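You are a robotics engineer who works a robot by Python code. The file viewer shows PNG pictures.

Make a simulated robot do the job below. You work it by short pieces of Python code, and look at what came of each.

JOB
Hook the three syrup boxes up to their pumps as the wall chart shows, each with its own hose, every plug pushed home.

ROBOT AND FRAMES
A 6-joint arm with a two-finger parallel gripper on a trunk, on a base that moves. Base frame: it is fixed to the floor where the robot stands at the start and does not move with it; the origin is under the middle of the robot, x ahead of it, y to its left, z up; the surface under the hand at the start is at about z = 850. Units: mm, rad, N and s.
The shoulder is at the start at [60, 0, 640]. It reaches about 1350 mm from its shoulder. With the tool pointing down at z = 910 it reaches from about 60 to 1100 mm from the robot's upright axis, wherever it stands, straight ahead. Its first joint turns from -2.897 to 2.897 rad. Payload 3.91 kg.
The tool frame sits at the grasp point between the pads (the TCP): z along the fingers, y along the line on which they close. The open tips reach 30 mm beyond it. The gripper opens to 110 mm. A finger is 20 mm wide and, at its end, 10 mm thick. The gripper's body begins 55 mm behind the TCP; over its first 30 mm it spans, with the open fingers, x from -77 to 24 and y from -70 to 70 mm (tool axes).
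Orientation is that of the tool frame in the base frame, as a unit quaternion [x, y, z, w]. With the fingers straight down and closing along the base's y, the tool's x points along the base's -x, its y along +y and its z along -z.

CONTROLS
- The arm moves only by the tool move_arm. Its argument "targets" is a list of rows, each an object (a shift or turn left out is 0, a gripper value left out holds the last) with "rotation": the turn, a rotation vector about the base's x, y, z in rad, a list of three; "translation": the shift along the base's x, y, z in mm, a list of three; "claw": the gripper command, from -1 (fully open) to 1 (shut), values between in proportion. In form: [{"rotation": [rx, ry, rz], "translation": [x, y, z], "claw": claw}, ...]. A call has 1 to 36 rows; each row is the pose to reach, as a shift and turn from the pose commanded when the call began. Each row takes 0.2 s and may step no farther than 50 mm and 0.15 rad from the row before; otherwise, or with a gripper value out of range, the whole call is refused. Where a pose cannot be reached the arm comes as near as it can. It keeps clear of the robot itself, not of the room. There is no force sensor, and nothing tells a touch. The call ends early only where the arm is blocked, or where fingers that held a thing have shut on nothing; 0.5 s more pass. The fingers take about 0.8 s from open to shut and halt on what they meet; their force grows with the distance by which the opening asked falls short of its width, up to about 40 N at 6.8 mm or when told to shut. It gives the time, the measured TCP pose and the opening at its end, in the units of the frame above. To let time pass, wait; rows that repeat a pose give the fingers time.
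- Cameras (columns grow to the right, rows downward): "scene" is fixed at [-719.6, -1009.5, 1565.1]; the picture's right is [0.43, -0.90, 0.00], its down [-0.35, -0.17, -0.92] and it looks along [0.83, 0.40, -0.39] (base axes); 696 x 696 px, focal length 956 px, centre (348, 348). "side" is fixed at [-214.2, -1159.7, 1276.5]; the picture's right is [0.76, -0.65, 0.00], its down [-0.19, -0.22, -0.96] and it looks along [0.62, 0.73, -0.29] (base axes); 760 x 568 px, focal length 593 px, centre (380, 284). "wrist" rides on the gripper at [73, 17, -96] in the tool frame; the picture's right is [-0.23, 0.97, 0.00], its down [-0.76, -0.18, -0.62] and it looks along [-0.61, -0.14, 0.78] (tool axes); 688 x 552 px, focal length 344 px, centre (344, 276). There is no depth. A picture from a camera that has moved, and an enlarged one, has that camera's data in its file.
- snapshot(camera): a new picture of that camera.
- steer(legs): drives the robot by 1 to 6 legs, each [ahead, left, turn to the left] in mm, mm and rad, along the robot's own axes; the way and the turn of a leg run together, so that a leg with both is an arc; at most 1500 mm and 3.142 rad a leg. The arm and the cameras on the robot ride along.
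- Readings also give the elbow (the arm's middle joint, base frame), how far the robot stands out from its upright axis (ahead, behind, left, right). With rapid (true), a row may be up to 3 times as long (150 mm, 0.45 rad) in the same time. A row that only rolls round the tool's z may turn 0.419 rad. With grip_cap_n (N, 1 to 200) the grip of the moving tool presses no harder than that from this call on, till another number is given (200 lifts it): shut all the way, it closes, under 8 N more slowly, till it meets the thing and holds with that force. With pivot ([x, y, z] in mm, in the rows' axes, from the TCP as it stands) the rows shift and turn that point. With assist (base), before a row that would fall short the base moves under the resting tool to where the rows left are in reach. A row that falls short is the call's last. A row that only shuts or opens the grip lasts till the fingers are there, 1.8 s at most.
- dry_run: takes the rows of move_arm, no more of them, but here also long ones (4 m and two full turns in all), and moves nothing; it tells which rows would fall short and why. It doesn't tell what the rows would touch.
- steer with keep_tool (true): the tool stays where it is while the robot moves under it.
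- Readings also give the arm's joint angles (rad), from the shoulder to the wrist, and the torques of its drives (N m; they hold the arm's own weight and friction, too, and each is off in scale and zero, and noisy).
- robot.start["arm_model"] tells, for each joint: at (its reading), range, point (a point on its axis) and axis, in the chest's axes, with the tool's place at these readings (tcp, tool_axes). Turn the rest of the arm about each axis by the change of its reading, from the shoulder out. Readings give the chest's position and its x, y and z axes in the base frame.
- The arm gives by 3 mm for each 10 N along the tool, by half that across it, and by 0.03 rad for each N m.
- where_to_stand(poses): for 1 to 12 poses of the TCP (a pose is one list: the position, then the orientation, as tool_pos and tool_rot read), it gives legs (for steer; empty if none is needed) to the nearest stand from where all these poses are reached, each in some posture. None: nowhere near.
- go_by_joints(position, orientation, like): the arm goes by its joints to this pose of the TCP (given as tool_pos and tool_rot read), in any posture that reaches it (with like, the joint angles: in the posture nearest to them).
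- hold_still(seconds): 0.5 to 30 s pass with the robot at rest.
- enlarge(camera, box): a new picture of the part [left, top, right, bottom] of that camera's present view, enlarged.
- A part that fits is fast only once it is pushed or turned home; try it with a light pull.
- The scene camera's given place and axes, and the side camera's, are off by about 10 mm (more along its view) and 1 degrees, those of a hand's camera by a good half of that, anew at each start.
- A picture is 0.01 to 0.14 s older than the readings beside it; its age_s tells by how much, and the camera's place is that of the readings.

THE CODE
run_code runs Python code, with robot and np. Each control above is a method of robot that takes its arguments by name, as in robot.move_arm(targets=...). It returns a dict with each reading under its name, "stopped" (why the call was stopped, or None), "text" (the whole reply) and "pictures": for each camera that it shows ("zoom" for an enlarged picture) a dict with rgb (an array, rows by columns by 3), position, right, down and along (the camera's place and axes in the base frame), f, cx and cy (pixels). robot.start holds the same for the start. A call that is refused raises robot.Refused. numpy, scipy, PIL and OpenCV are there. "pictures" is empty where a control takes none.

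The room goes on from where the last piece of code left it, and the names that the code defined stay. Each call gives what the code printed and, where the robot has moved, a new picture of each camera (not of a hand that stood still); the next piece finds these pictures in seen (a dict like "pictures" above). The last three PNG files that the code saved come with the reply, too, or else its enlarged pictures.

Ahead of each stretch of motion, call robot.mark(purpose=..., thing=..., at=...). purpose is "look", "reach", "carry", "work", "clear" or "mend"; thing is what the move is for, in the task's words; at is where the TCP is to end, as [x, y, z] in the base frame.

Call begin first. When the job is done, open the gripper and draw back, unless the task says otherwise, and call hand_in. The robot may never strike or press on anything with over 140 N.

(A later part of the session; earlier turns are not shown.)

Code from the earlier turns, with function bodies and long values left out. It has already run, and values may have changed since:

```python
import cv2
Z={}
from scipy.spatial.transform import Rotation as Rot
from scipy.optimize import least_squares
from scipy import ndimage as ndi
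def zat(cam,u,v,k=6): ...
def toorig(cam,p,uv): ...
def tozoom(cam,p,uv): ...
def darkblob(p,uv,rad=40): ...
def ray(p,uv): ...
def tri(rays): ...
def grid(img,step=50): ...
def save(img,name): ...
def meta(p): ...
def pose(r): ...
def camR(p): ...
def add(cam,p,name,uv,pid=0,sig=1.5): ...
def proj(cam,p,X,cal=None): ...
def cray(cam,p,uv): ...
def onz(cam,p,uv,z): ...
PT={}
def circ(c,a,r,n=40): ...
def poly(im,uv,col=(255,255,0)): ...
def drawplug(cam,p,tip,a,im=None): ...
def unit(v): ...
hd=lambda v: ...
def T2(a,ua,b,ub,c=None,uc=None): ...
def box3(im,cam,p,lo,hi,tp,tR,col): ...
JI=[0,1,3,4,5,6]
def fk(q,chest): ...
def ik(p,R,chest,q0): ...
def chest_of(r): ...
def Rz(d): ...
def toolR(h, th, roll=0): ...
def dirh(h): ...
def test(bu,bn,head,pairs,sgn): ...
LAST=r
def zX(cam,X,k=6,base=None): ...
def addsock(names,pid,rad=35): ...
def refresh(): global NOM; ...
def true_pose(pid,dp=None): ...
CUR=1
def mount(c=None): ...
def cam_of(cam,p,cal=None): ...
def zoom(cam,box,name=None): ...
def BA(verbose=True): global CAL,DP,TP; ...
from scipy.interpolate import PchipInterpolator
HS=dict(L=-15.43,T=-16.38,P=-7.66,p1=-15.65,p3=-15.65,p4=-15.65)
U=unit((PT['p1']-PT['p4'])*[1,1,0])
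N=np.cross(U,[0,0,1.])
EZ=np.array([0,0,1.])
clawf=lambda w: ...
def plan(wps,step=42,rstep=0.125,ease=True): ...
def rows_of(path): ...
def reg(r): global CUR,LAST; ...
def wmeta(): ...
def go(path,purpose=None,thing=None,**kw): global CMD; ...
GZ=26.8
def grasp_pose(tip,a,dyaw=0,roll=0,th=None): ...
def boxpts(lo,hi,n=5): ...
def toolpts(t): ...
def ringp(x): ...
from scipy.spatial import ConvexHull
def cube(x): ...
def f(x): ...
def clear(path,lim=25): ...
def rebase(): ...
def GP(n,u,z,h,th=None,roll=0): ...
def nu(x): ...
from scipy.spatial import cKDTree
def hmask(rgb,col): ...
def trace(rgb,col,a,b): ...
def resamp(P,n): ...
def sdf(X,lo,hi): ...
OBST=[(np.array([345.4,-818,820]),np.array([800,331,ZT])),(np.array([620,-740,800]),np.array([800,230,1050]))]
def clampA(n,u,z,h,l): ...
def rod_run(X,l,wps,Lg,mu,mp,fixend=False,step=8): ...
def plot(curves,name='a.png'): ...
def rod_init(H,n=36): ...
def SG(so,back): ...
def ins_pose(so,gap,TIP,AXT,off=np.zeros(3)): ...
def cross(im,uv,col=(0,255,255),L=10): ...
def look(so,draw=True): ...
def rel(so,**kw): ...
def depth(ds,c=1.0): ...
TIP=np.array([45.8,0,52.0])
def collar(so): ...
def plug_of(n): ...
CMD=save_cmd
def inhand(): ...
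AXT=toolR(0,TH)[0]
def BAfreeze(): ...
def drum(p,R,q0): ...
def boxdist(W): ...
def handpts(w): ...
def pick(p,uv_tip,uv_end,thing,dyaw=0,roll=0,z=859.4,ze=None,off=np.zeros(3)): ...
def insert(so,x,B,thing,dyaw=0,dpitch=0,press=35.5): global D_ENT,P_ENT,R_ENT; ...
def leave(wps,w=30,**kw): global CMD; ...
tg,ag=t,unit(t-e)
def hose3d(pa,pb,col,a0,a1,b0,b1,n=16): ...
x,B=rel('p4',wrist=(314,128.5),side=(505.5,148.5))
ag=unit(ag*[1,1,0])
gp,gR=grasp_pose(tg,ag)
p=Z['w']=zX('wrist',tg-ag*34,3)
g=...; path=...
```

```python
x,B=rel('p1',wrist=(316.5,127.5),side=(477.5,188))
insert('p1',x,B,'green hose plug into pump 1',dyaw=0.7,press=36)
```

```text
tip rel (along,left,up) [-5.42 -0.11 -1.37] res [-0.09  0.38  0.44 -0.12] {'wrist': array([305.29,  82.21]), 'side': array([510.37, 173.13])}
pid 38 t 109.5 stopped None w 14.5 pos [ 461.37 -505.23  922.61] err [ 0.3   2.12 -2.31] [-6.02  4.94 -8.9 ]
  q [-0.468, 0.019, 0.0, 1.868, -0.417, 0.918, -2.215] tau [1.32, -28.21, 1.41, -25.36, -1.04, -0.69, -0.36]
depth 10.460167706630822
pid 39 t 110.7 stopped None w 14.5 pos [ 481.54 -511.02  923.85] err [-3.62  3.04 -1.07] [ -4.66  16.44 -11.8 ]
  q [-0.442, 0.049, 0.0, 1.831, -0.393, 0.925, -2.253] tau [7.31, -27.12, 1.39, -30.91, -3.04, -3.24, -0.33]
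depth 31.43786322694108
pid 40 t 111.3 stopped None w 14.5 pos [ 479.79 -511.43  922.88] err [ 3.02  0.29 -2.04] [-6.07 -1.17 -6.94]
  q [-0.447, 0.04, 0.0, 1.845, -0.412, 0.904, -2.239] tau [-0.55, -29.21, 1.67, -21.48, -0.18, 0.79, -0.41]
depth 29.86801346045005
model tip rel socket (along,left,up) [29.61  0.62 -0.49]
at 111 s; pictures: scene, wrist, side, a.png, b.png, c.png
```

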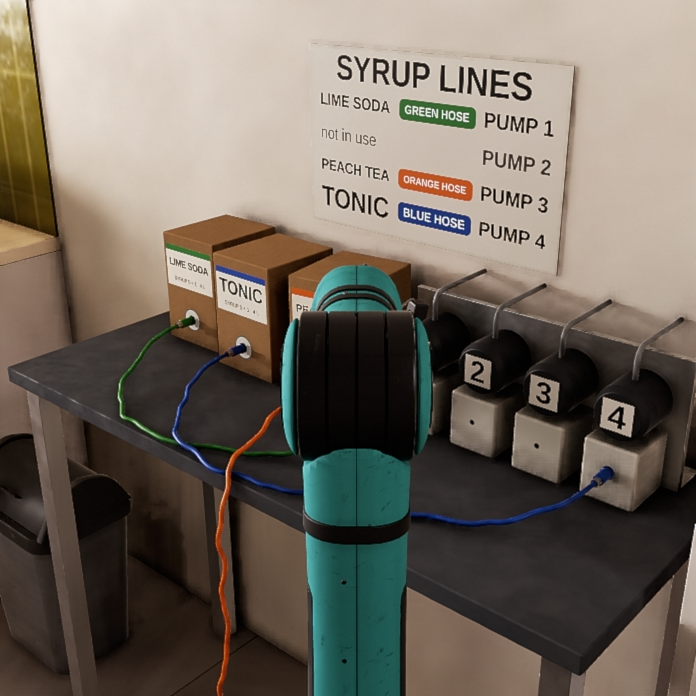

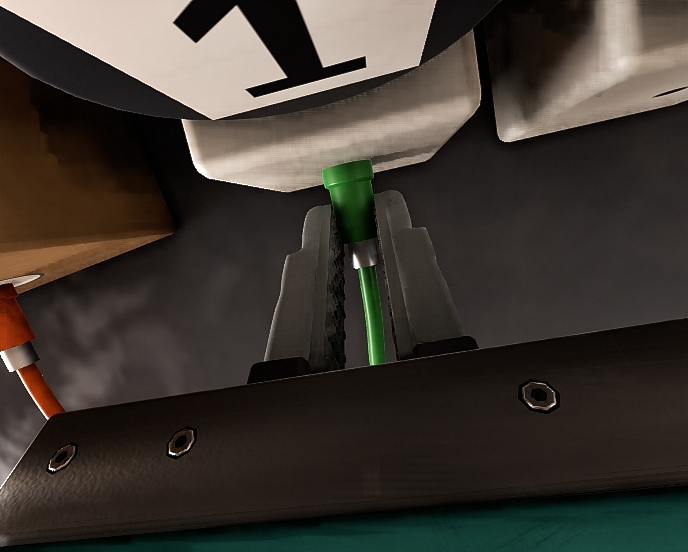

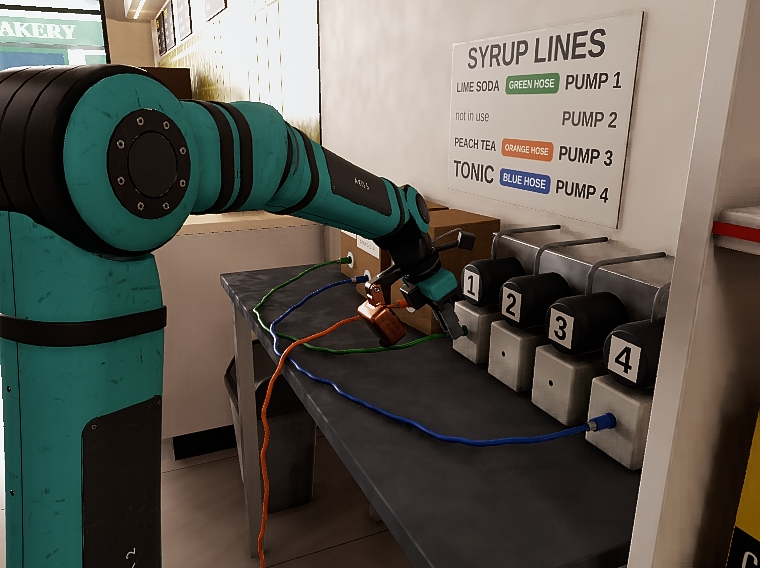

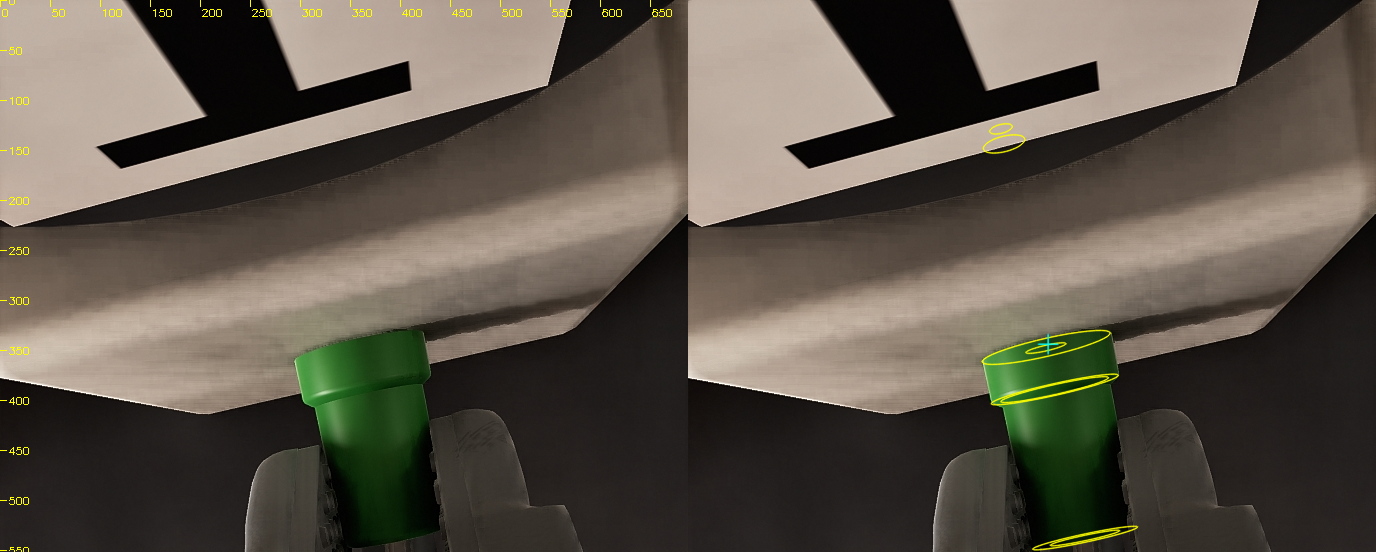

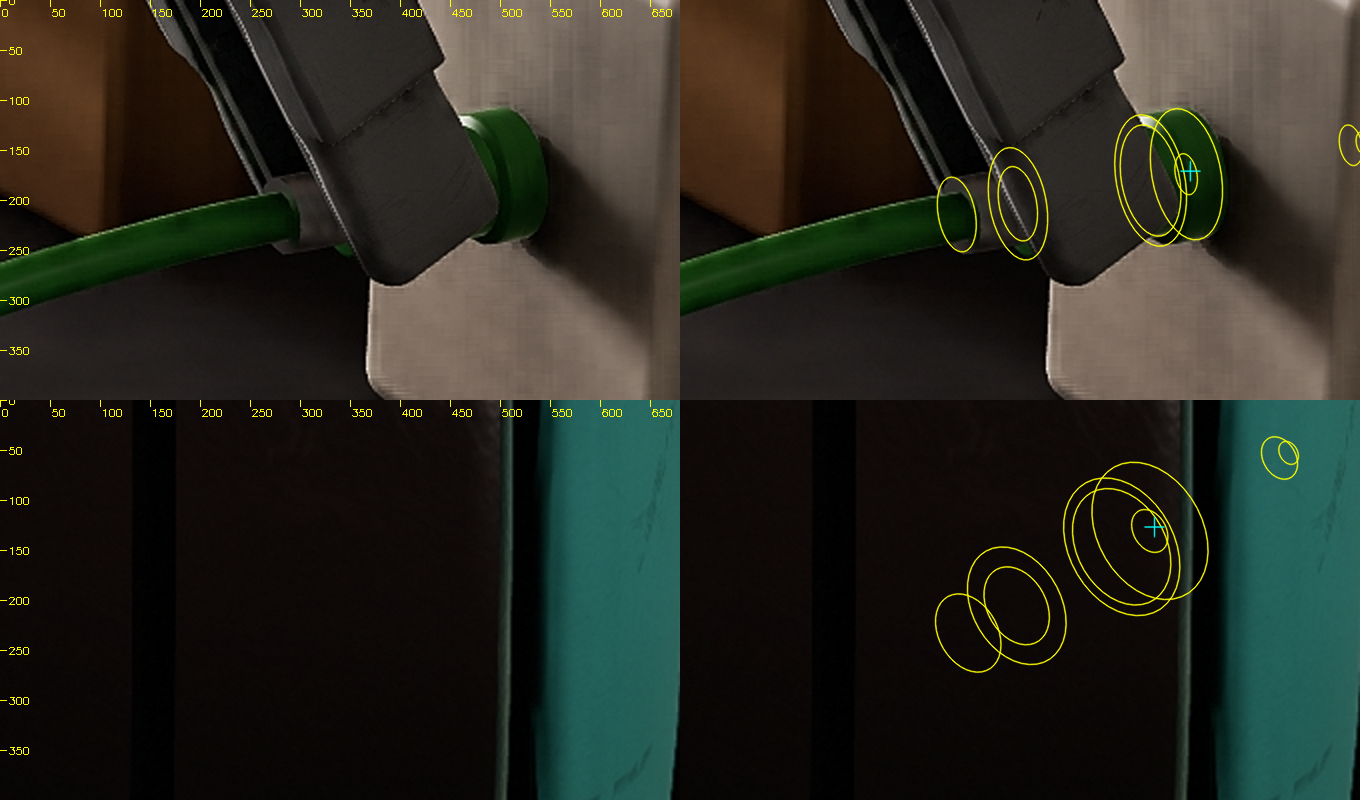

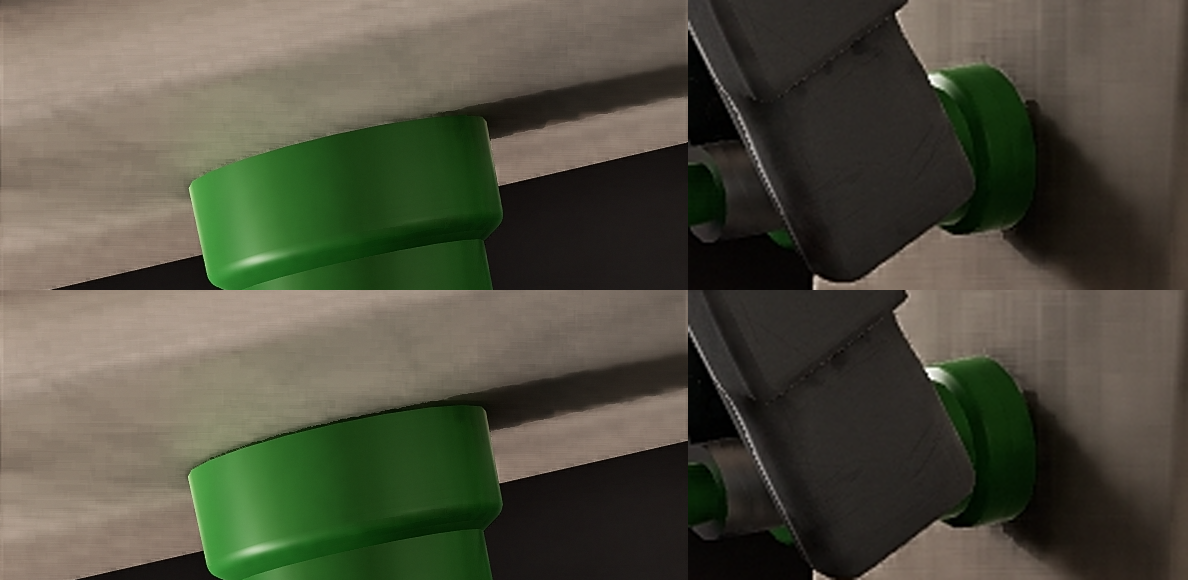

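```python
pa=Z['sc_o']=zoom('scene',[90,396,390,696]);pb=Z['sd_o']=zoom('side',[120,290,492,568])
save(np.hstack([grid(pa['rgb'])[-568:],grid(pb['rgb'])]),'a.png')
A=trace(pa['rgb'],'o',tozoom('scene',pa,(278,410)),tozoom('scene',pa,(220,695)));Bt=trace(pb['rgb'],'o',tozoom('side',pb,(356,318)),tozoom('side',pb,(261,567)))
A,_=resamp(A,24);kd=cKDTree(resamp(Bt,3000)[0]);HO=[]
for uv in A:
    o,d=cray('scene',pa,uv);X=o+np.outer(np.arange(1200,2000,.5),d);dd=kd.query(proj('side',pb,X))[0];HO.append(X[dd.argmin()]);print(nu(HO[-1]).round(),dd.min().round(1))
HO=np.array(HO);st=PT['P']-dirh(HS['P'])*38
print(np.cumsum(np.linalg.norm(np.diff(np.vstack([st,HO]),axis=0),axis=1)).round())
print(LAST['text'])
```

```text
[ 486. -216.  891.] 0.1
[ 459. -222.  888.] 0.1
[ 432. -236.  883.] 0.1
[ 408. -241.  879.] 0.1
[ 385. -242.  875.] 0.1
[ 364. -246.  869.] 0.1
[ 348. -255.  859.] 0.1
[ 338. -264.  845.] 0.1
[ 327. -267.  829.] 0.1
[ 318. -269.  813.] 0.1
[ 312. -272.  795.] 0.0
[ 305. -271.  776.] 0.1
[ 304. -275.  756.] 0.1
[ 305. -283.  738.] 0.1
[ 302. -283.  717.] 0.0
[ 297. -280.  695.] 0.1
[ 297. -283.  673.] 0.1
[ 297. -288.  652.] 0.1
[ 298. -288.  628.] 0.1
[ 295. -287.  604.] 0.1
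[ 293. -286.  579.] 0.1
[ 289. -283.  556.] 0.1
[ 285. -278.  531.] 0.1
[ 283. -278.  507.] 0.1
[ 96. 125. 155. 180. 203. 225. 247. 266. 285. 304. 323. 343. 363. 383. 405. 427. 449. 471. 495. 519. 544. 568. 593. 618.]
clock: 111.3
tool_pos: [480.0, -511.0, 923.4]
tool_rot: [0.96, -0.128, 0.245, 0.035]
width: 14.5
joint angles: [-0.447, 0.04, 0.0, 1.845, -0.412, 0.904, -2.239]
joint torques: [-0.55, -29.21, 1.67, -21.48, -0.18, 0.79, -0.41]
elbow: [-102.1, -712.4, 1230.6]
joints allow a turn about the tool's z of: [5.236, -0.698]
robot x, y, heading: [-226.9, -742.1, -0.007]
stands out: [733.0, 305.0, 335.0, 305.0]
chest position: [-163.3, -740.7, 640.4]
chest axes: [[1.0, -0.0083, -0.0033], [0.0083, 1.0, -0.001], [0.0033, 0.001, 1.0]]
at 111 s; pictures: a.png
```

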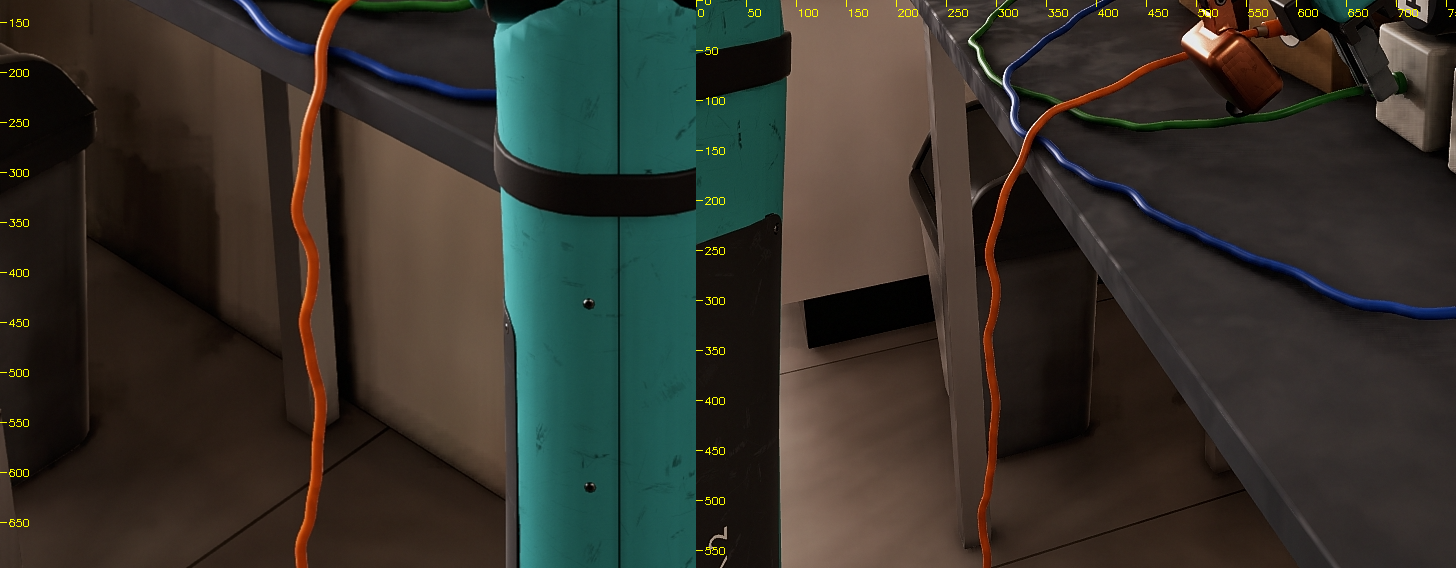

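```python
print('pipe foot',nu(tri([cray('scene',Z['sc_pumps'],(422,200)),cray('side',Z['sd_pumps'],(461,43))])[0]))
TH2=22.;GZ2=23.;GB2=50.
def toolR2(pin,app,th=TH2):
    pin=unit(pin);app=unit(app-pin*(app@pin));c,sn=np.cos(np.radians(th)),np.sin(np.radians(th))
    x=c*pin-sn*app;z=sn*pin+c*app;return np.array([x,np.cross(z,x),z]).T
W3=lambda n,u,z: N*n+U*u+EZ*z
def RW(lean,roll): return toolR(hd(N),lean)@Rot.from_euler('z',roll,degrees=True).as_matrix()
def WP(n,u,z,lean,roll):
    R=RW(lean,roll);return W3(n,u,z)+R@[0,0,205],R
print(RW(68,180)-toolR2(-EZ,N),RW(45,90)[:,0]@U)
G0=W3(285,-280,381);Rg=toolR2(-EZ,N);pre=(G0-N*80-Rg@[0,0,GZ2],Rg)
g=nu(CMD[0]+CMD[1]@[0,0,GZ])
path=leave([GP(g[0]-35,g[1],940,-20),WP(300,-355,1150,32,40),WP(70,-330,1030,42,85),WP(-10,-290,720,58,145),pre],w=44,step=47,rstep=.14)
HOd=resamp(np.vstack([HO,G0-EZ*50]),200)[0]
def armcheck(path,q=None,hose=True,pr=3):
    ch=chest_of(LAST);q=np.array(LAST['joint angles']) if q is None else q;bc=np.array(LAST['robot x, y, heading'][:2])
    for i,(p,R,c) in enumerate(path):
        qo=q;q,cost=ik(p,R,ch,q);J=fk(q,ch)[2];H=p+np.vstack(list(handpts((1-c)*55 if c<1 else 14).values()))@R.T
        seg=lambda a,b: np.linspace(a,b,25)
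        parts={'up':(seg(J[1],J[2]),75),'fore':(seg(J[3],J[4]),55),'hand':(H,0)}
        dt={k:int(sdf(X@np.array([N,U,EZ]).T,*OBST[0])[0].min()-r_) for k,(X,r_) in parts.items()}
        dh=int(min(cKDTree(HOd).query(X)[0].min()-r_ for X,r_ in parts.values()))
        db=int(np.maximum(np.linalg.norm(H[:,:2]-bc,axis=1)-305,H[:,2]-480).min());du=int(cKDTree(parts['up'][0]).query(H)[0].min()-75)
        if i%pr==0 or i==len(path)-1: print(i,nu(p).round(),q[JI],'dq',np.abs(q-qo).max().round(2),dt,'hose',dh,'base',db,'upper',du,round(cost,1))
    return q
print(len(path));qe=armcheck(path)
```

```text
pipe foot [ 686.88 -583.2  1021.18]
[[ 0. -0.  0.]
 [-0.  0.  0.]
 [ 0. -0.  0.]] -0.9999999999999999
27
0 [ 597. -364.  925.] [-0.44  0.04  1.85 -0.4   0.9  -2.26] dq 0.02 {'up': 210, 'fore': 199, 'hand': 43} hose 116 base 421 upper 420 0.0
3 [ 519. -361.  970.] [-0.55 -0.07  1.88 -0.45  1.02 -1.9 ] dq 0.18 {'up': 228, 'fore': 243, 'hand': 85} hose 103 base 456 upper 425 0.0
6 [ 421. -356.  976.] [-0.71 -0.18  1.98 -0.52  1.07 -1.33] dq 0.2 {'up': 239, 'fore': 246, 'hand': 85} hose 107 base 456 upper 426 0.0
9 [ 306. -346.  950.] [-0.97 -0.26  2.12 -0.66  1.12 -0.63] dq 0.25 {'up': 240, 'fore': 254, 'hand': 73} hose 104 base 426 upper 369 0.0
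12 [ 212. -332.  886.] [-1.22 -0.23  2.24 -0.79  1.19  0.1 ] dq 0.23 {'up': 231, 'fore': 273, 'hand': 95} hose 103 base 361 upper 306 0.0
15 [ 185. -316.  809.] [-1.32 -0.14  2.34 -0.94  1.14  0.76] dq 0.23 {'up': 229, 'fore': 270, 'hand': 115} hose 93 base 283 upper 283 0.0
18 [ 169. -300.  706.] [-1.39  0.05  2.42 -1.11  1.1   1.47] dq 0.24 {'up': 231, 'fore': 283, 'hand': 162} hose 91 base 208 upper 293 0.0
21 [ 164. -289.  591.] [-1.42  0.31  2.45 -1.26  1.11  2.18] dq 0.24 {'up': 237, 'fore': 294, 'hand': 198} hose 94 base 142 upper 300 0.0
24 [ 174. -282.  459.] [-1.42  0.64  2.43 -1.44  1.15  2.89] dq 0.23 {'up': 245, 'fore': 299, 'hand': 284} hose 79 base 138 upper 314 0.0
26 [ 184. -280.  390.] [-1.4   0.81  2.38 -1.49  1.18  3.2 ] dq 0.09 {'up': 248, 'fore': 298, 'hand': 340} hose 72 base 145 upper 306 0.0
at 111 s; pictures: none, as the robot has not moved
```

```python
ch=chest_of(LAST)
for sgn in (1,-1):
  q=qe.copy()
  for phi in range(0,50,10):
    ap=Rz(sgn*phi)@N;R=toolR2(-EZ,ap);q,c=ik(G0-R@[0,0,GZ2],R,ch,q);print(sgn*phi,q[JI],round(c,1))
print('flipped')
q=np.array([-1.3,.8,0,2.38,1.65,-1.18,.06])
for phi in range(-20,80,10):
    ap=Rz(phi)@N;R=toolR2(-EZ,ap);q,c=ik(G0-R@[0,0,GZ2],R,ch,q);print(phi,q[JI],round(c,1))
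```

```text
0 [-1.24  0.81  2.38 -1.66  1.19  3.2 ] 0.0
10 [-1.22  0.81  2.45 -1.87  1.22  3.27] 0.0
20 [-1.19  0.82  2.51 -2.09  1.28  3.32] 0.0
30 [-1.14  0.83  2.57 -2.32  1.35  3.34] 0.0
40 [-1.07  0.84  2.61 -2.55  1.44  3.32] 0.0
0 [-1.24  0.81  2.38 -1.66  1.19  3.2 ] 0.0
-10 [-1.24  0.81  2.32 -1.46  1.19  3.13] 0.0
-20 [-1.22  0.82  2.25 -1.28  1.21  3.07] 0.0
-30 [-1.2   0.83  2.18 -1.11  1.24  3.02] 0.0
-40 [-1.17  0.85  2.11 -0.95  1.29  2.99] 0.0
flipped
-20 [-1.22  0.82  2.25  1.86 -1.21 -0.07] 0.0
-10 [-1.24  0.81  2.32  1.68 -1.19 -0.01] 0.0
0 [-1.24  0.81  2.38  1.48 -1.19  0.06] 0.0
10 [-1.22  0.81  2.45  1.27 -1.22  0.13] 0.0
20 [-1.19  0.82  2.51  1.05 -1.28  0.18] 0.0
30 [-1.14  0.83  2.57  0.82 -1.35  0.2 ] 0.0
40 [-1.07  0.84  2.61  0.59 -1.44  0.18] 0.0
50 [-0.98  0.85  2.64  0.34 -1.51  0.12] 0.0
60 [-0.87  0.86  2.65  0.08 -1.55  0.03] 0.0
70 [-0.75  0.85  2.65 -0.19 -1.54 -0.07] 0.0
at 111 s; pictures: none, as the robot has not moved
```

```python
AP_=Rz(-35)@N;Rg=toolR2(-EZ,AP_)@Rot.from_euler('z',-5,degrees=True).as_matrix();pre=(G0-AP_*75-Rg@[0,0,GZ2],Rg)
def orth(R): U_,_,V_=np.linalg.svd(R);return U_@V_
def jpath(qs,n=4):
    S=np.arange(len(qs));f=PchipInterpolator(S,np.array(qs));return [(lambda o:(o[0],orth(o[1])))(fk(f(t),ch)) for t in np.linspace(0,S[-1],n*S[-1]+1)]
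A=GP(g[0]-35,g[1],940,-20);qa,_=ik(*A,ch,LAST['joint angles']);qv,_=ik(*WP(170,-300,1110,38,70),ch,[-1.1,-.1,0,2,-.7,1.1,0]);qe,_=ik(*pre,ch,[-1.2,.83,0,2.18,-1.1,1.24,2.95]);print(qa,qv,qe)
path=leave(jpath([qa,qv,qe])[:-1]+[pre],w=44,step=47,rstep=.14)
print(len(path),clear(path));armcheck(path,pr=2);print(robot.dry_run(targets=rows_of(path))['text'])
print([round(Rot.from_matrix(R@CMD[1].T).magnitude(),2) for p,R,c in path])
```

```text
[-0.49 -0.01  0.    1.83 -0.43  1.01 -2.14] [-1.03 -0.18  0.    2.06 -0.7   1.16 -0.37] [-1.29  0.86  0.    2.07 -0.92  1.31  2.87]
30 {('f1', 'p1'): (14.8, 0), ('f2', 'p1'): (15.5, 0), ('f1', 'table'): (-483.4, 29), ('rail', 'table'): (-466.1, 29), ('f2', 'table'): (-479.1, 29), ('orange', 'table'): (-376.7, 29), ('cam', 'table'): (-508.8, 29), ('neck', 'table'): (-454.2, 29)}
0 [ 597. -364.  925.] [-0.44  0.04  1.85 -0.4   0.9  -2.26] dq 0.02 {'up': 210, 'fore': 199, 'hand': 43} hose 116 base 421 upper 420 0.0
2 [ 546. -361.  968.] [-0.51 -0.03  1.84 -0.44  1.02 -2.09] dq 0.12 {'up': 222, 'fore': 242, 'hand': 86} hose 111 base 456 upper 417 0.0
4 [ 455. -338.  978.] [-0.67 -0.12  1.92 -0.51  1.05 -1.77] dq 0.17 {'up': 233, 'fore': 247, 'hand': 93} hose 102 base 463 upper 422 0.0
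6 [ 379. -323.  965.] [-0.83 -0.17  2.   -0.59  1.09 -1.32] dq 0.22 {'up': 236, 'fore': 241, 'hand': 76} hose 81 base 446 upper 421 0.0
8 [ 336. -313.  953.] [-0.93 -0.18  2.04 -0.64  1.12 -0.93] dq 0.19 {'up': 236, 'fore': 243, 'hand': 63} hose 76 base 431 upper 405 0.0
10 [ 309. -306.  950.] [-1.   -0.19  2.06 -0.68  1.14 -0.58] dq 0.17 {'up': 235, 'fore': 253, 'hand': 72} hose 81 base 426 upper 378 0.0
12 [ 290. -294.  945.] [-1.05 -0.17  2.06 -0.72  1.17 -0.23] dq 0.17 {'up': 233, 'fore': 258, 'hand': 78} hose 81 base 420 upper 360 0.0
14 [ 276. -274.  923.] [-1.1  -0.12  2.06 -0.75  1.19  0.12] dq 0.18 {'up': 231, 'fore': 250, 'hand': 71} hose 66 base 399 upper 355 0.0
16 [ 264. -248.  887.] [-1.14 -0.05  2.06 -0.79  1.22  0.48] dq 0.19 {'up': 228, 'fore': 232, 'hand': 51} hose 48 base 362 upper 357 0.0
18 [ 253. -216.  824.] [-1.18  0.07  2.06 -0.81  1.23  0.86] dq 0.19 {'up': 225, 'fore': 205, 'hand': 49} hose 39 base 315 upper 372 0.0
20 [ 242. -196.  753.] [-1.21  0.2   2.07 -0.85  1.24  1.25] dq 0.2 {'up': 223, 'fore': 193, 'hand': 55} hose 57 base 291 upper 394 0.0
22 [ 231. -181.  669.] [-1.24  0.35  2.07 -0.87  1.26  1.64] dq 0.19 {'up': 222, 'fore': 206, 'hand': 81} hose 77 base 285 upper 390 0.0
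24 [ 221. -177.  583.] [-1.26  0.5   2.07 -0.89  1.28  2.02] dq 0.19 {'up': 222, 'fore': 220, 'hand': 140} hose 85 base 287 upper 395 0.0
26 [ 214. -190.  497.] [-1.28  0.66  2.08 -0.92  1.29  2.41] dq 0.2 {'up': 224, 'fore': 234, 'hand': 221} hose 69 base 276 upper 383 0.0
28 [ 207. -217.  410.] [-1.29  0.82  2.07 -0.92  1.31  2.79] dq 0.19 {'up': 225, 'fore': 240, 'hand': 304} hose 66 base 257 upper 349 0.0
29 [ 206. -225.  390.] [-1.29  0.86  2.07 -0.92  1.31  2.87] dq 0.08 {'up': 225, 'fore': 241, 'hand': 323} hose 66 base 249 upper 344 0.0
would fall short: row 27, 28, 29, 30 (row 27: joint 6 at its end (1 is at the shoulder); short by 6.0 mm and 1.1 rad; another posture of the arm reaches the last pose; with assist the robot looks for a place from which the rows are in reach)
[0.0, 0.04, 0.11, 0.17, 0.26, 0.39, 0.53, 0.67, 0.8, 0.94, 1.08, 1.21, 1.35, 1.49, 1.62, 1.76, 1.9, 2.03, 2.17, 2.3, 2.43, 2.56, 2.7, 2.83, 2.95, 3.07, 3.1, 2.98, 2.86, 2.81]
at 111 s; pictures: scene, wrist, side
```

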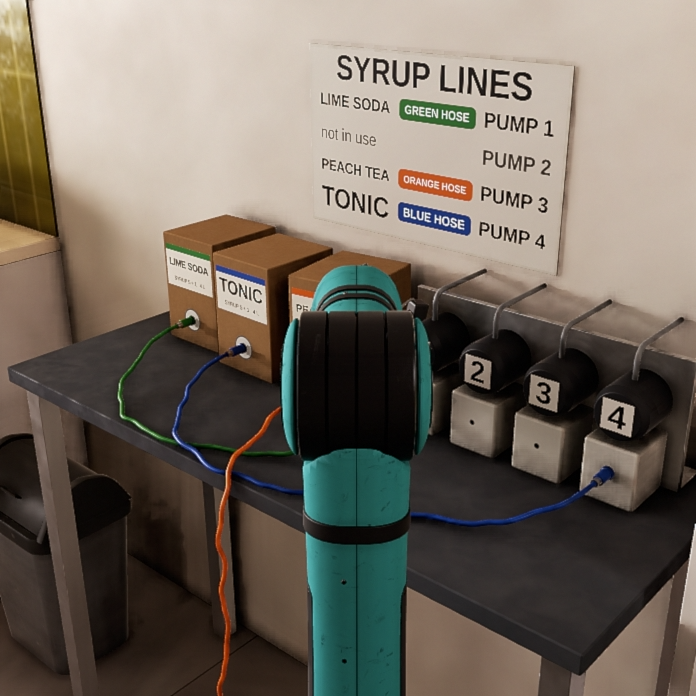

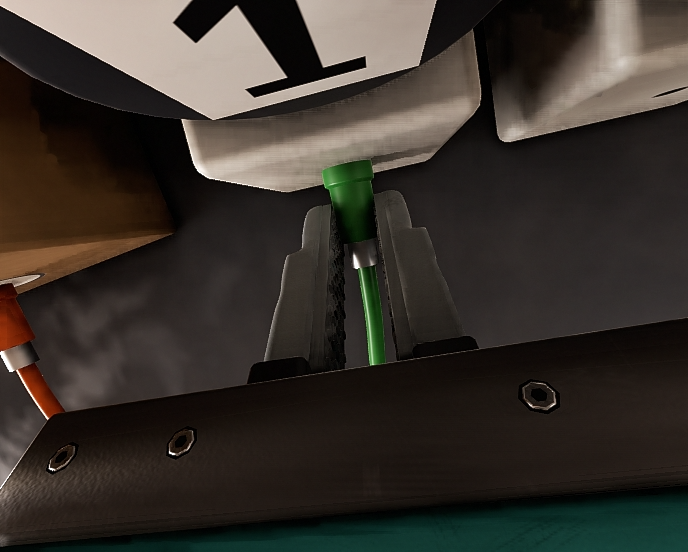

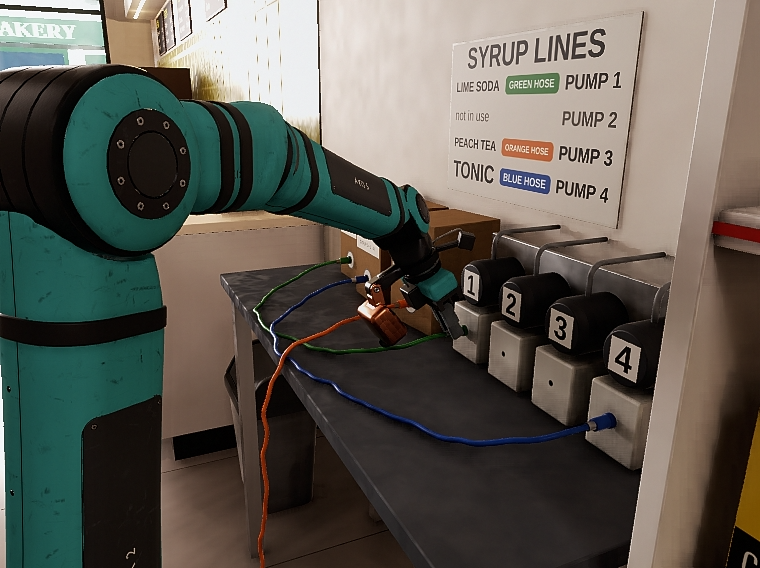

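```python
r=go(path[:10],'clear','green hose, pump-end plug')
d=robot.dry_run(targets=rows_of(path[10:]))['text'];print(d)
if 'every row' in d:
    r=go(path[10:],'mend','orange hose, hanging pump-end plug')
    p=Z['w']=zX('wrist',G0-EZ*16,3); save(np.hstack([grid(p['rgb']),drawplug('wrist',p,G0-EZ*50,unit(-EZ+N*1e-3))]),'a.png')
```

```text
pid 41 t 114.1 stopped None w 44.5 pos [ 226.96 -383.9   951.41] err [ 0.93  0.47 -0.01] [ 1.97  6.11 -6.08]
  q [-0.963, -0.176, 0.0, 2.039, -0.653, 1.14, -0.749] tau [-0.09, -16.39, 1.02, -23.45, -0.87, -0.33, -0.33]
every row is in reach
pid 42 t 118.6 stopped None w 44.5 pos [ 137.81 -272.15  388.98] err [-0.04 -0.15 -0.63] [ 0.48 -3.64  4.37]
  q [-1.292, 0.857, 0.0, 2.068, -0.923, 1.314, 2.876] tau [0.49, -52.87, 1.4, -8.09, -0.42, 1.11, -0.44]
at 119 s; pictures: scene, wrist, side, a.png
```

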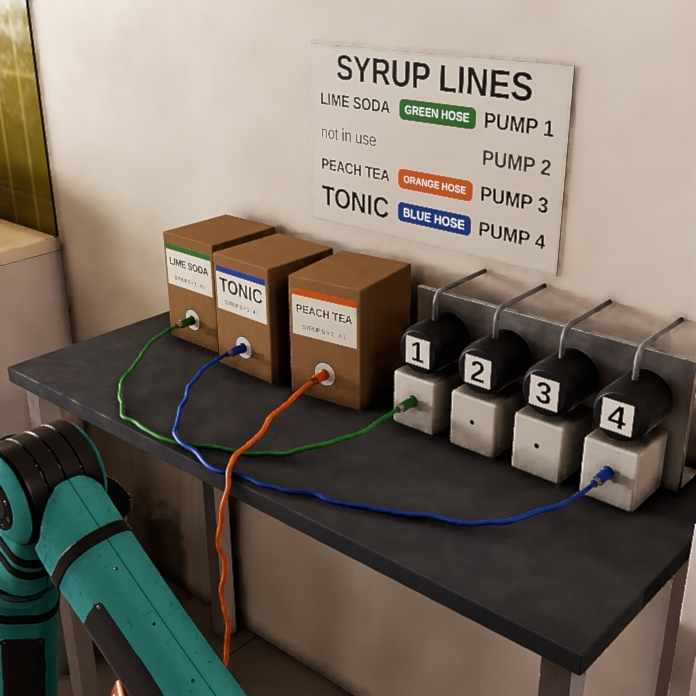

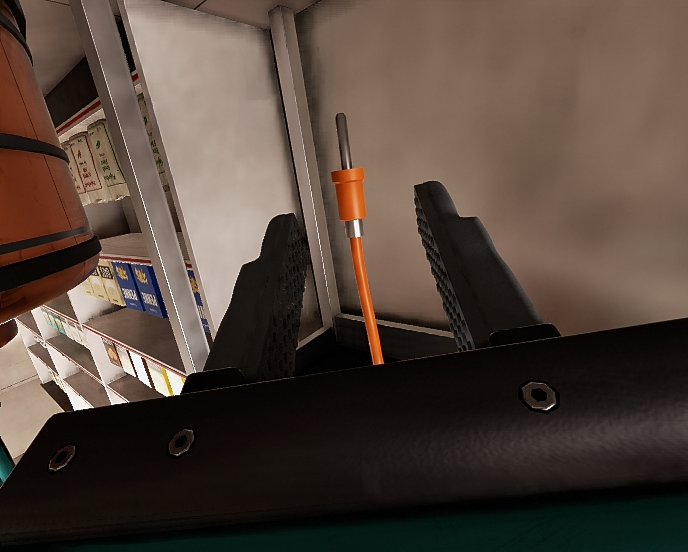

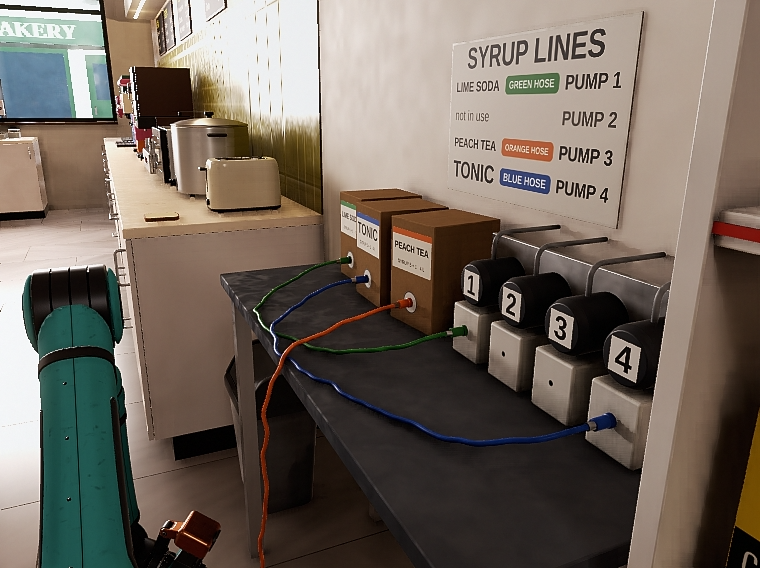

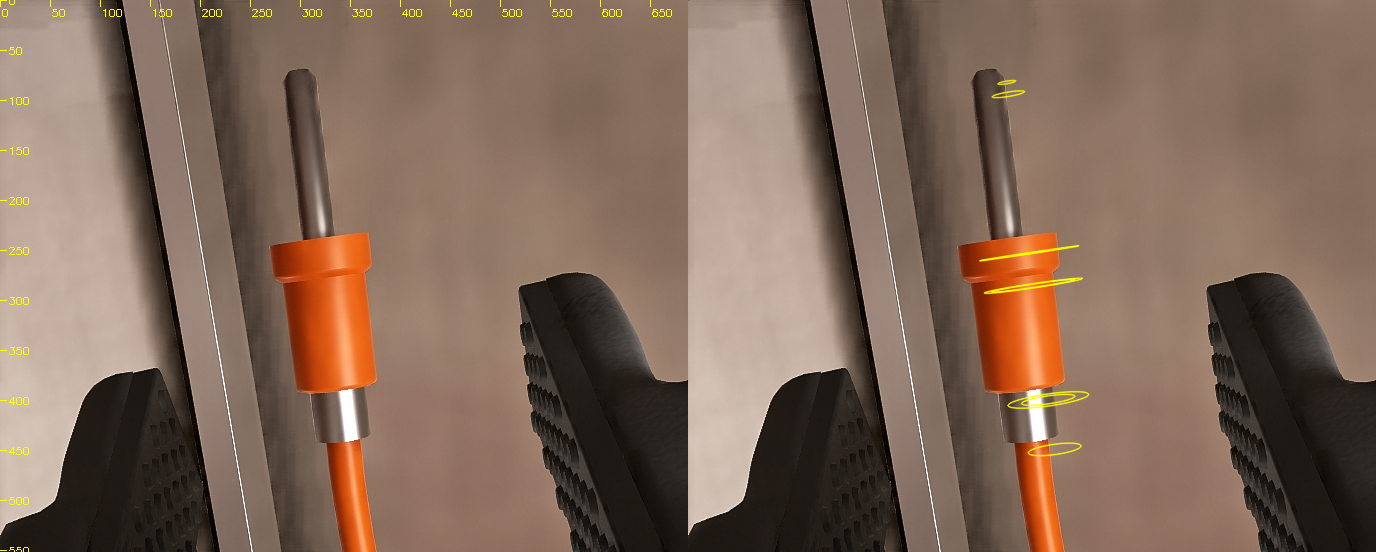

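```python
p=Z['h1']=zat('wrist',348,175,4.2)
big=cv2.resize(p['rgb'][:,194:494],None,fx=2,fy=2,interpolation=cv2.INTER_CUBIC)
def circ(c,a,r,n=40):
    a=unit(a); e1=unit(np.cross(a,[0,0,1.] if abs(a[2])<.9 else [1,0,0.]));e2=np.cross(a,e1);t=np.linspace(0,2*np.pi,n)
    return c+r*(np.outer(np.cos(t),e1)+np.outer(np.sin(t),e2))
PARTS=[[(30,9.3),(30.3,9.45),(35.6,9.45),(36.3,9.0),(37,8)],[(36,8.0),(57.3,8.0),(58,7.3)]]
def fitplug(p,t0,a0,uv_tip,uv_end):
    m=hmask(p['rgb'],'o')|((p['rgb'][...,0].astype(int)-p['rgb'][...,2]>95));m=ndi.binary_fill_holes(m)
    ed=np.vstack([np.argwhere(m[:,1:]!=m[:,:-1])[:,::-1]+[1,.5],np.argwhere(m[1:]!=m[:-1])[:,::-1]+[.5,1]])
    s_=(ed-uv_tip)@(np.array(uv_end)-uv_tip)/np.sum((np.array(uv_end)-uv_tip)**2)*68;ed=ed[(s_>27)&(s_<60.5)]
    dd=np.abs((ed-uv_tip)@unit([uv_end[1]-uv_tip[1],uv_tip[0]-uv_end[0]]));ed=ed[dd<0.16*np.linalg.norm(np.array(uv_end)-uv_tip)][::2]
    e1=unit(circ(0*a0,a0,1)[0]);e2=np.cross(a0,e1)
    def f(x):
        t=t0+x[:3];ax=unit(a0+e1*x[3]/50+e2*x[4]/50);ds=[]
        for part in PARTS:
            E=ConvexHull(proj('wrist',p,np.vstack([circ(t-ax*d,ax,r_) for d,r_ in part]))).equations;ds.append((ed@E[:,:2].T+E[:,2]).max(1))
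        return np.r_[np.min(ds,0),6*(proj('wrist',p,t)-uv_tip),6*(proj('wrist',p,t-68*ax)-uv_end)]
    r=least_squares(f,np.zeros(5),loss='soft_l1',f_scale=3);x=r.x;print('rms',np.sqrt(np.mean(r.fun[:-4]**2)),r.fun[-4:]/6)
    return t0+x[:3],unit(a0+e1*x[3]/50+e2*x[4]/50)
pp=dict(Z['w2_pl'],pid=2);t_,a_=fitplug(pp,PT['ob_tip'],unit(PT['ob_tip']-PT['ob_end']),(304,85),(389.5,499));print('test on table',t_-PT['ob_tip'],np.degrees(a_[2]))
cv=lambda uv:(np.array(uv)-[Z['w']['cx'],Z['w']['cy']])/Z['w']['f']*p['f']+[p['cx'],p['cy']]
th_,ah=fitplug(p,G0-EZ*50,-EZ,cv((299,69.5)),cv((343.5,439)))
print(nu(th_),nu(ah)*100)
save(np.hstack([grid(p['rgb']),drawplug('wrist',p,th_,ah)]),'a.png')
for phi in(-25,-35,-45):
    R=toolR2(ah,Rz(phi)@N);print(phi,ik(th_-ah*GB2-R@[0,0,GZ2],R,chest_of(LAST),LAST['joint angles'])[0])
```

```text
rms 0.521054362684791 [ 0.03 -0.19  1.24 -1.56]
test on table [ 0.13  0.4  -1.4 ] -1.3303658343254532
rms 0.49849283763797886 [-0.33 -2.77 -0.34 -5.71]
[ 283.47 -282.88  327.96] [ -1.39   3.01 -99.94]
-25 [-1.21  0.82  0.    2.23 -1.2   1.19  3.07]
-35 [-1.18  0.83  0.    2.16 -1.04  1.23  3.02]
-45 [-1.15  0.84  0.    2.1  -0.89  1.27  2.99]
at 119 s; pictures: a.png
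```

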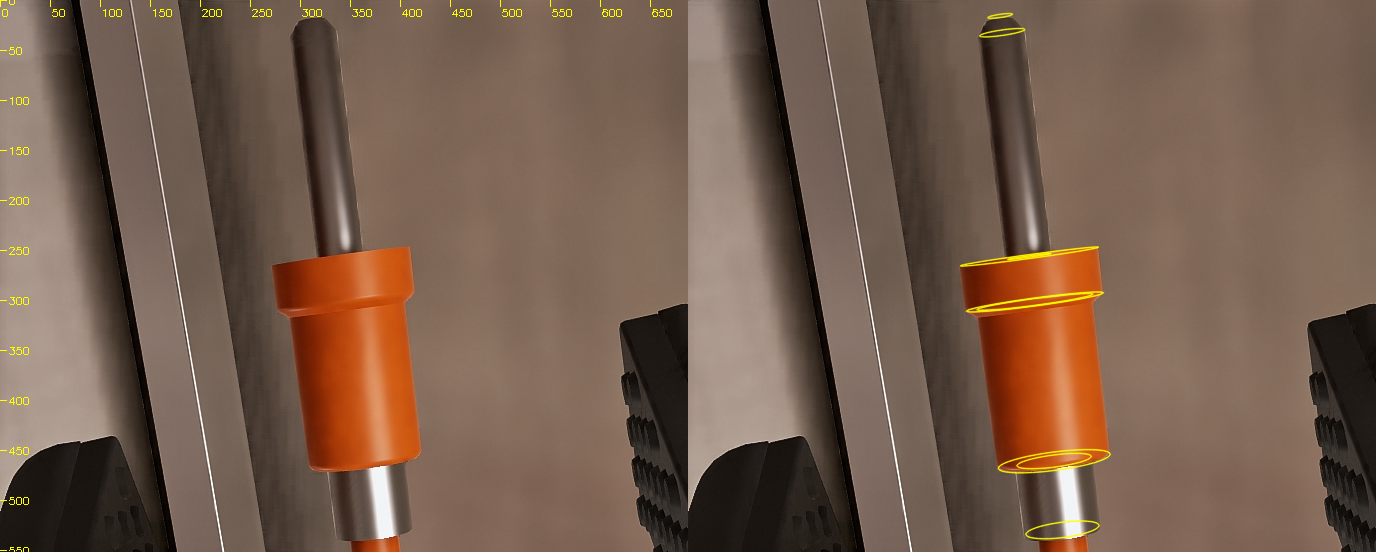

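```python
AP_=Rz(-42)@N;pin=unit(ah-AP_*(ah@AP_));Gh=th_-ah*GB2
Rg=Rot.from_rotvec(AP_*np.radians(-2.5)).as_matrix()@toolR2(pin,AP_);gp=Gh-Rg@[0,0,GZ2]
rebase();path=plan([(gp-AP_*30,Rg),(gp,Rg)],step=22);armcheck(path,pr=2)
d=robot.dry_run(targets=rows_of(path))['text'];print(d)
if 'every row' in d:
    r=go(path,'mend','orange hose, hanging pump-end plug')
    p=Z['h2']=zX('wrist',th_-ah*32,2.5);save(np.hstack([grid(p['rgb']),drawplug('wrist',p,th_,ah)]),'a.png')
    print(proj('wrist',p,np.array([th_,th_-68*ah])))
```

```text
0 [ 216. -230.  388.] [-1.27  0.86  2.07 -0.91  1.31  2.89] dq 0.02 {'up': 220, 'fore': 230, 'hand': 319} hose 57 base 249 upper 342 0.0
2 [ 248. -251.  387.] [-1.2   0.86  2.07 -0.88  1.31  2.94] dq 0.03 {'up': 197, 'fore': 190, 'hand': 304} hose 23 base 244 upper 336 0.0
4 [ 268. -270.  387.] [-1.16  0.85  2.1  -0.92  1.29  2.95] dq 0.01 {'up': 185, 'fore': 171, 'hand': 297} hose 8 base 235 upper 333 0.0
every row is in reach
pid 43 t 120.2 stopped None w 44.5 pos [ 185.27 -331.79  386.33] err [-0.49  0.53 -0.22] [ 0.91 -0.66  1.02]
  q [-1.164, 0.852, 0.0, 2.103, -0.916, 1.295, 2.955] tau [0.48, -52.81, 1.44, -6.88, -0.59, 1.09, -0.31]
[[301.71  32.58]
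 [383.46 507.2 ]]
at 120 s; pictures: scene, wrist, side, a.png
```

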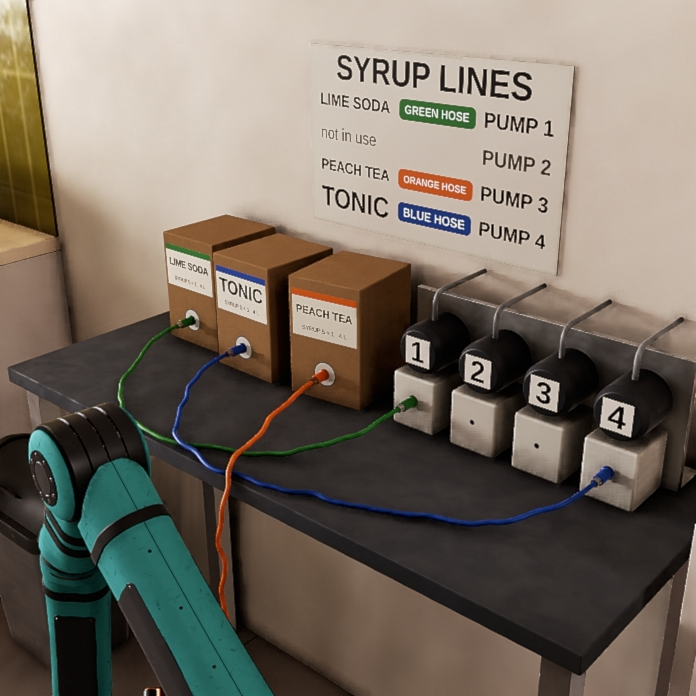

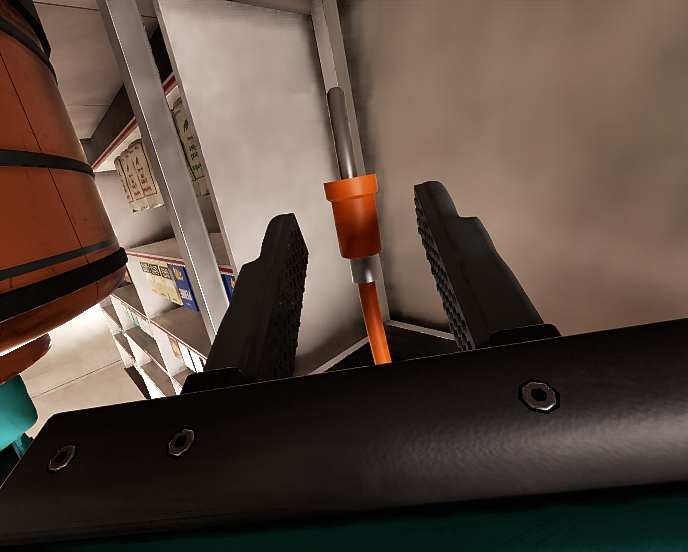

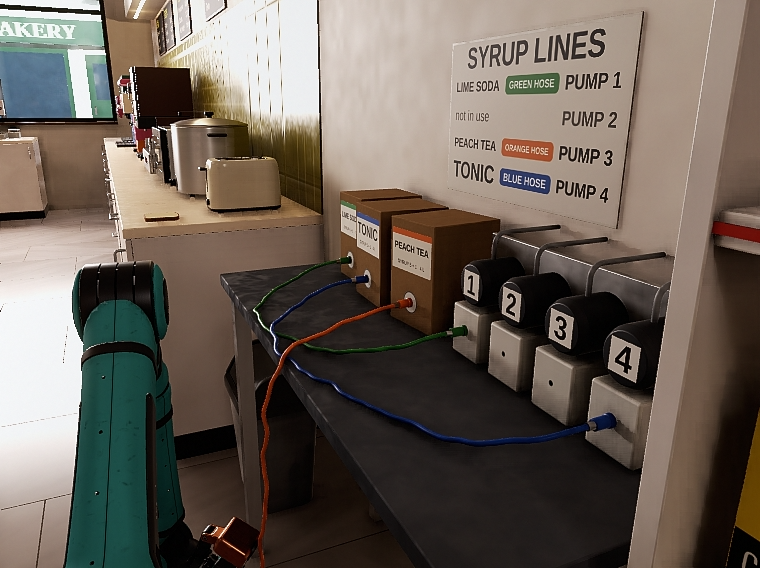

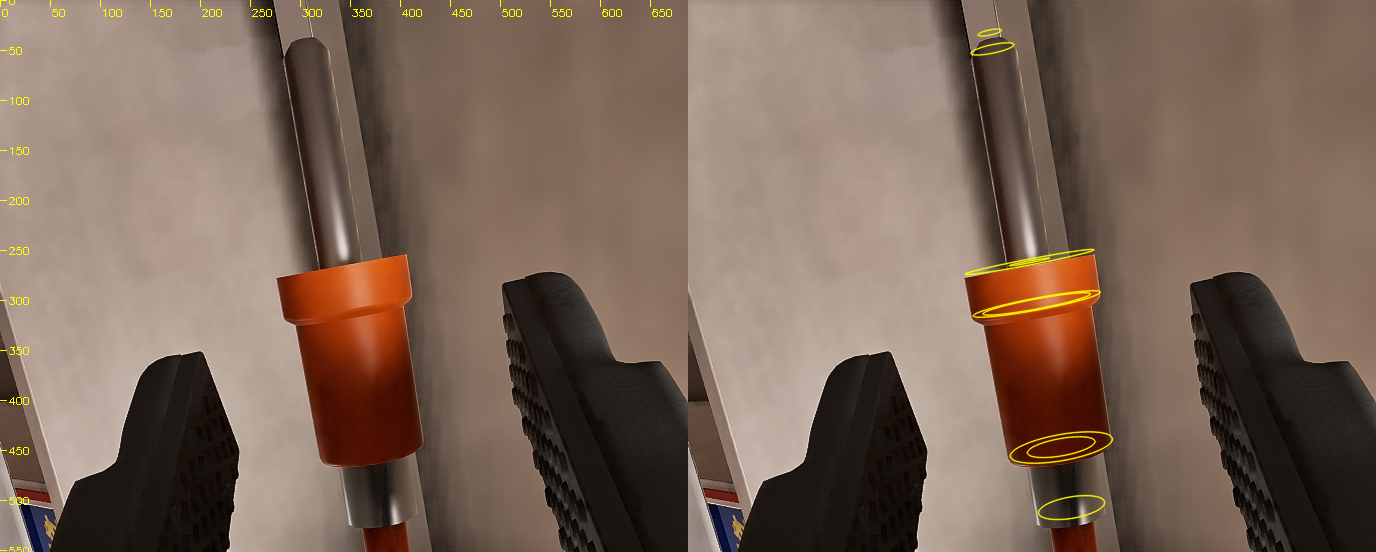

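```python
r=go([(CMD[0],CMD[1],1.0)],'mend','orange hose, hanging pump-end plug')
tp,tR=true_pose(CUR);TIP=(th_-tp)@tR;AXT=ah@tR;print(TIP,AXT,np.degrees(np.arctan2(AXT[2],AXT[0])))
p=Z['h3']=zX('wrist',th_-ah*32,2.5);save(np.hstack([grid(p['rgb']),drawplug('wrist',p,th_,ah)]),'a.png')
```

```text
pid 44 t 120.8 stopped None w 14.4 pos [ 185.59 -331.58  386.04] err [-0.17  0.74 -0.51] [-0.78 -0.16  0.11]
  q [-1.164, 0.853, 0.0, 2.101, -0.916, 1.295, 2.953] tau [0.34, -52.25, 1.07, -7.21, -0.54, 1.21, -0.45]
[46.16  1.93 40.73] [0.94 0.04 0.35] 20.20733326573563
at 121 s; pictures: scene, wrist, side, a.png
```

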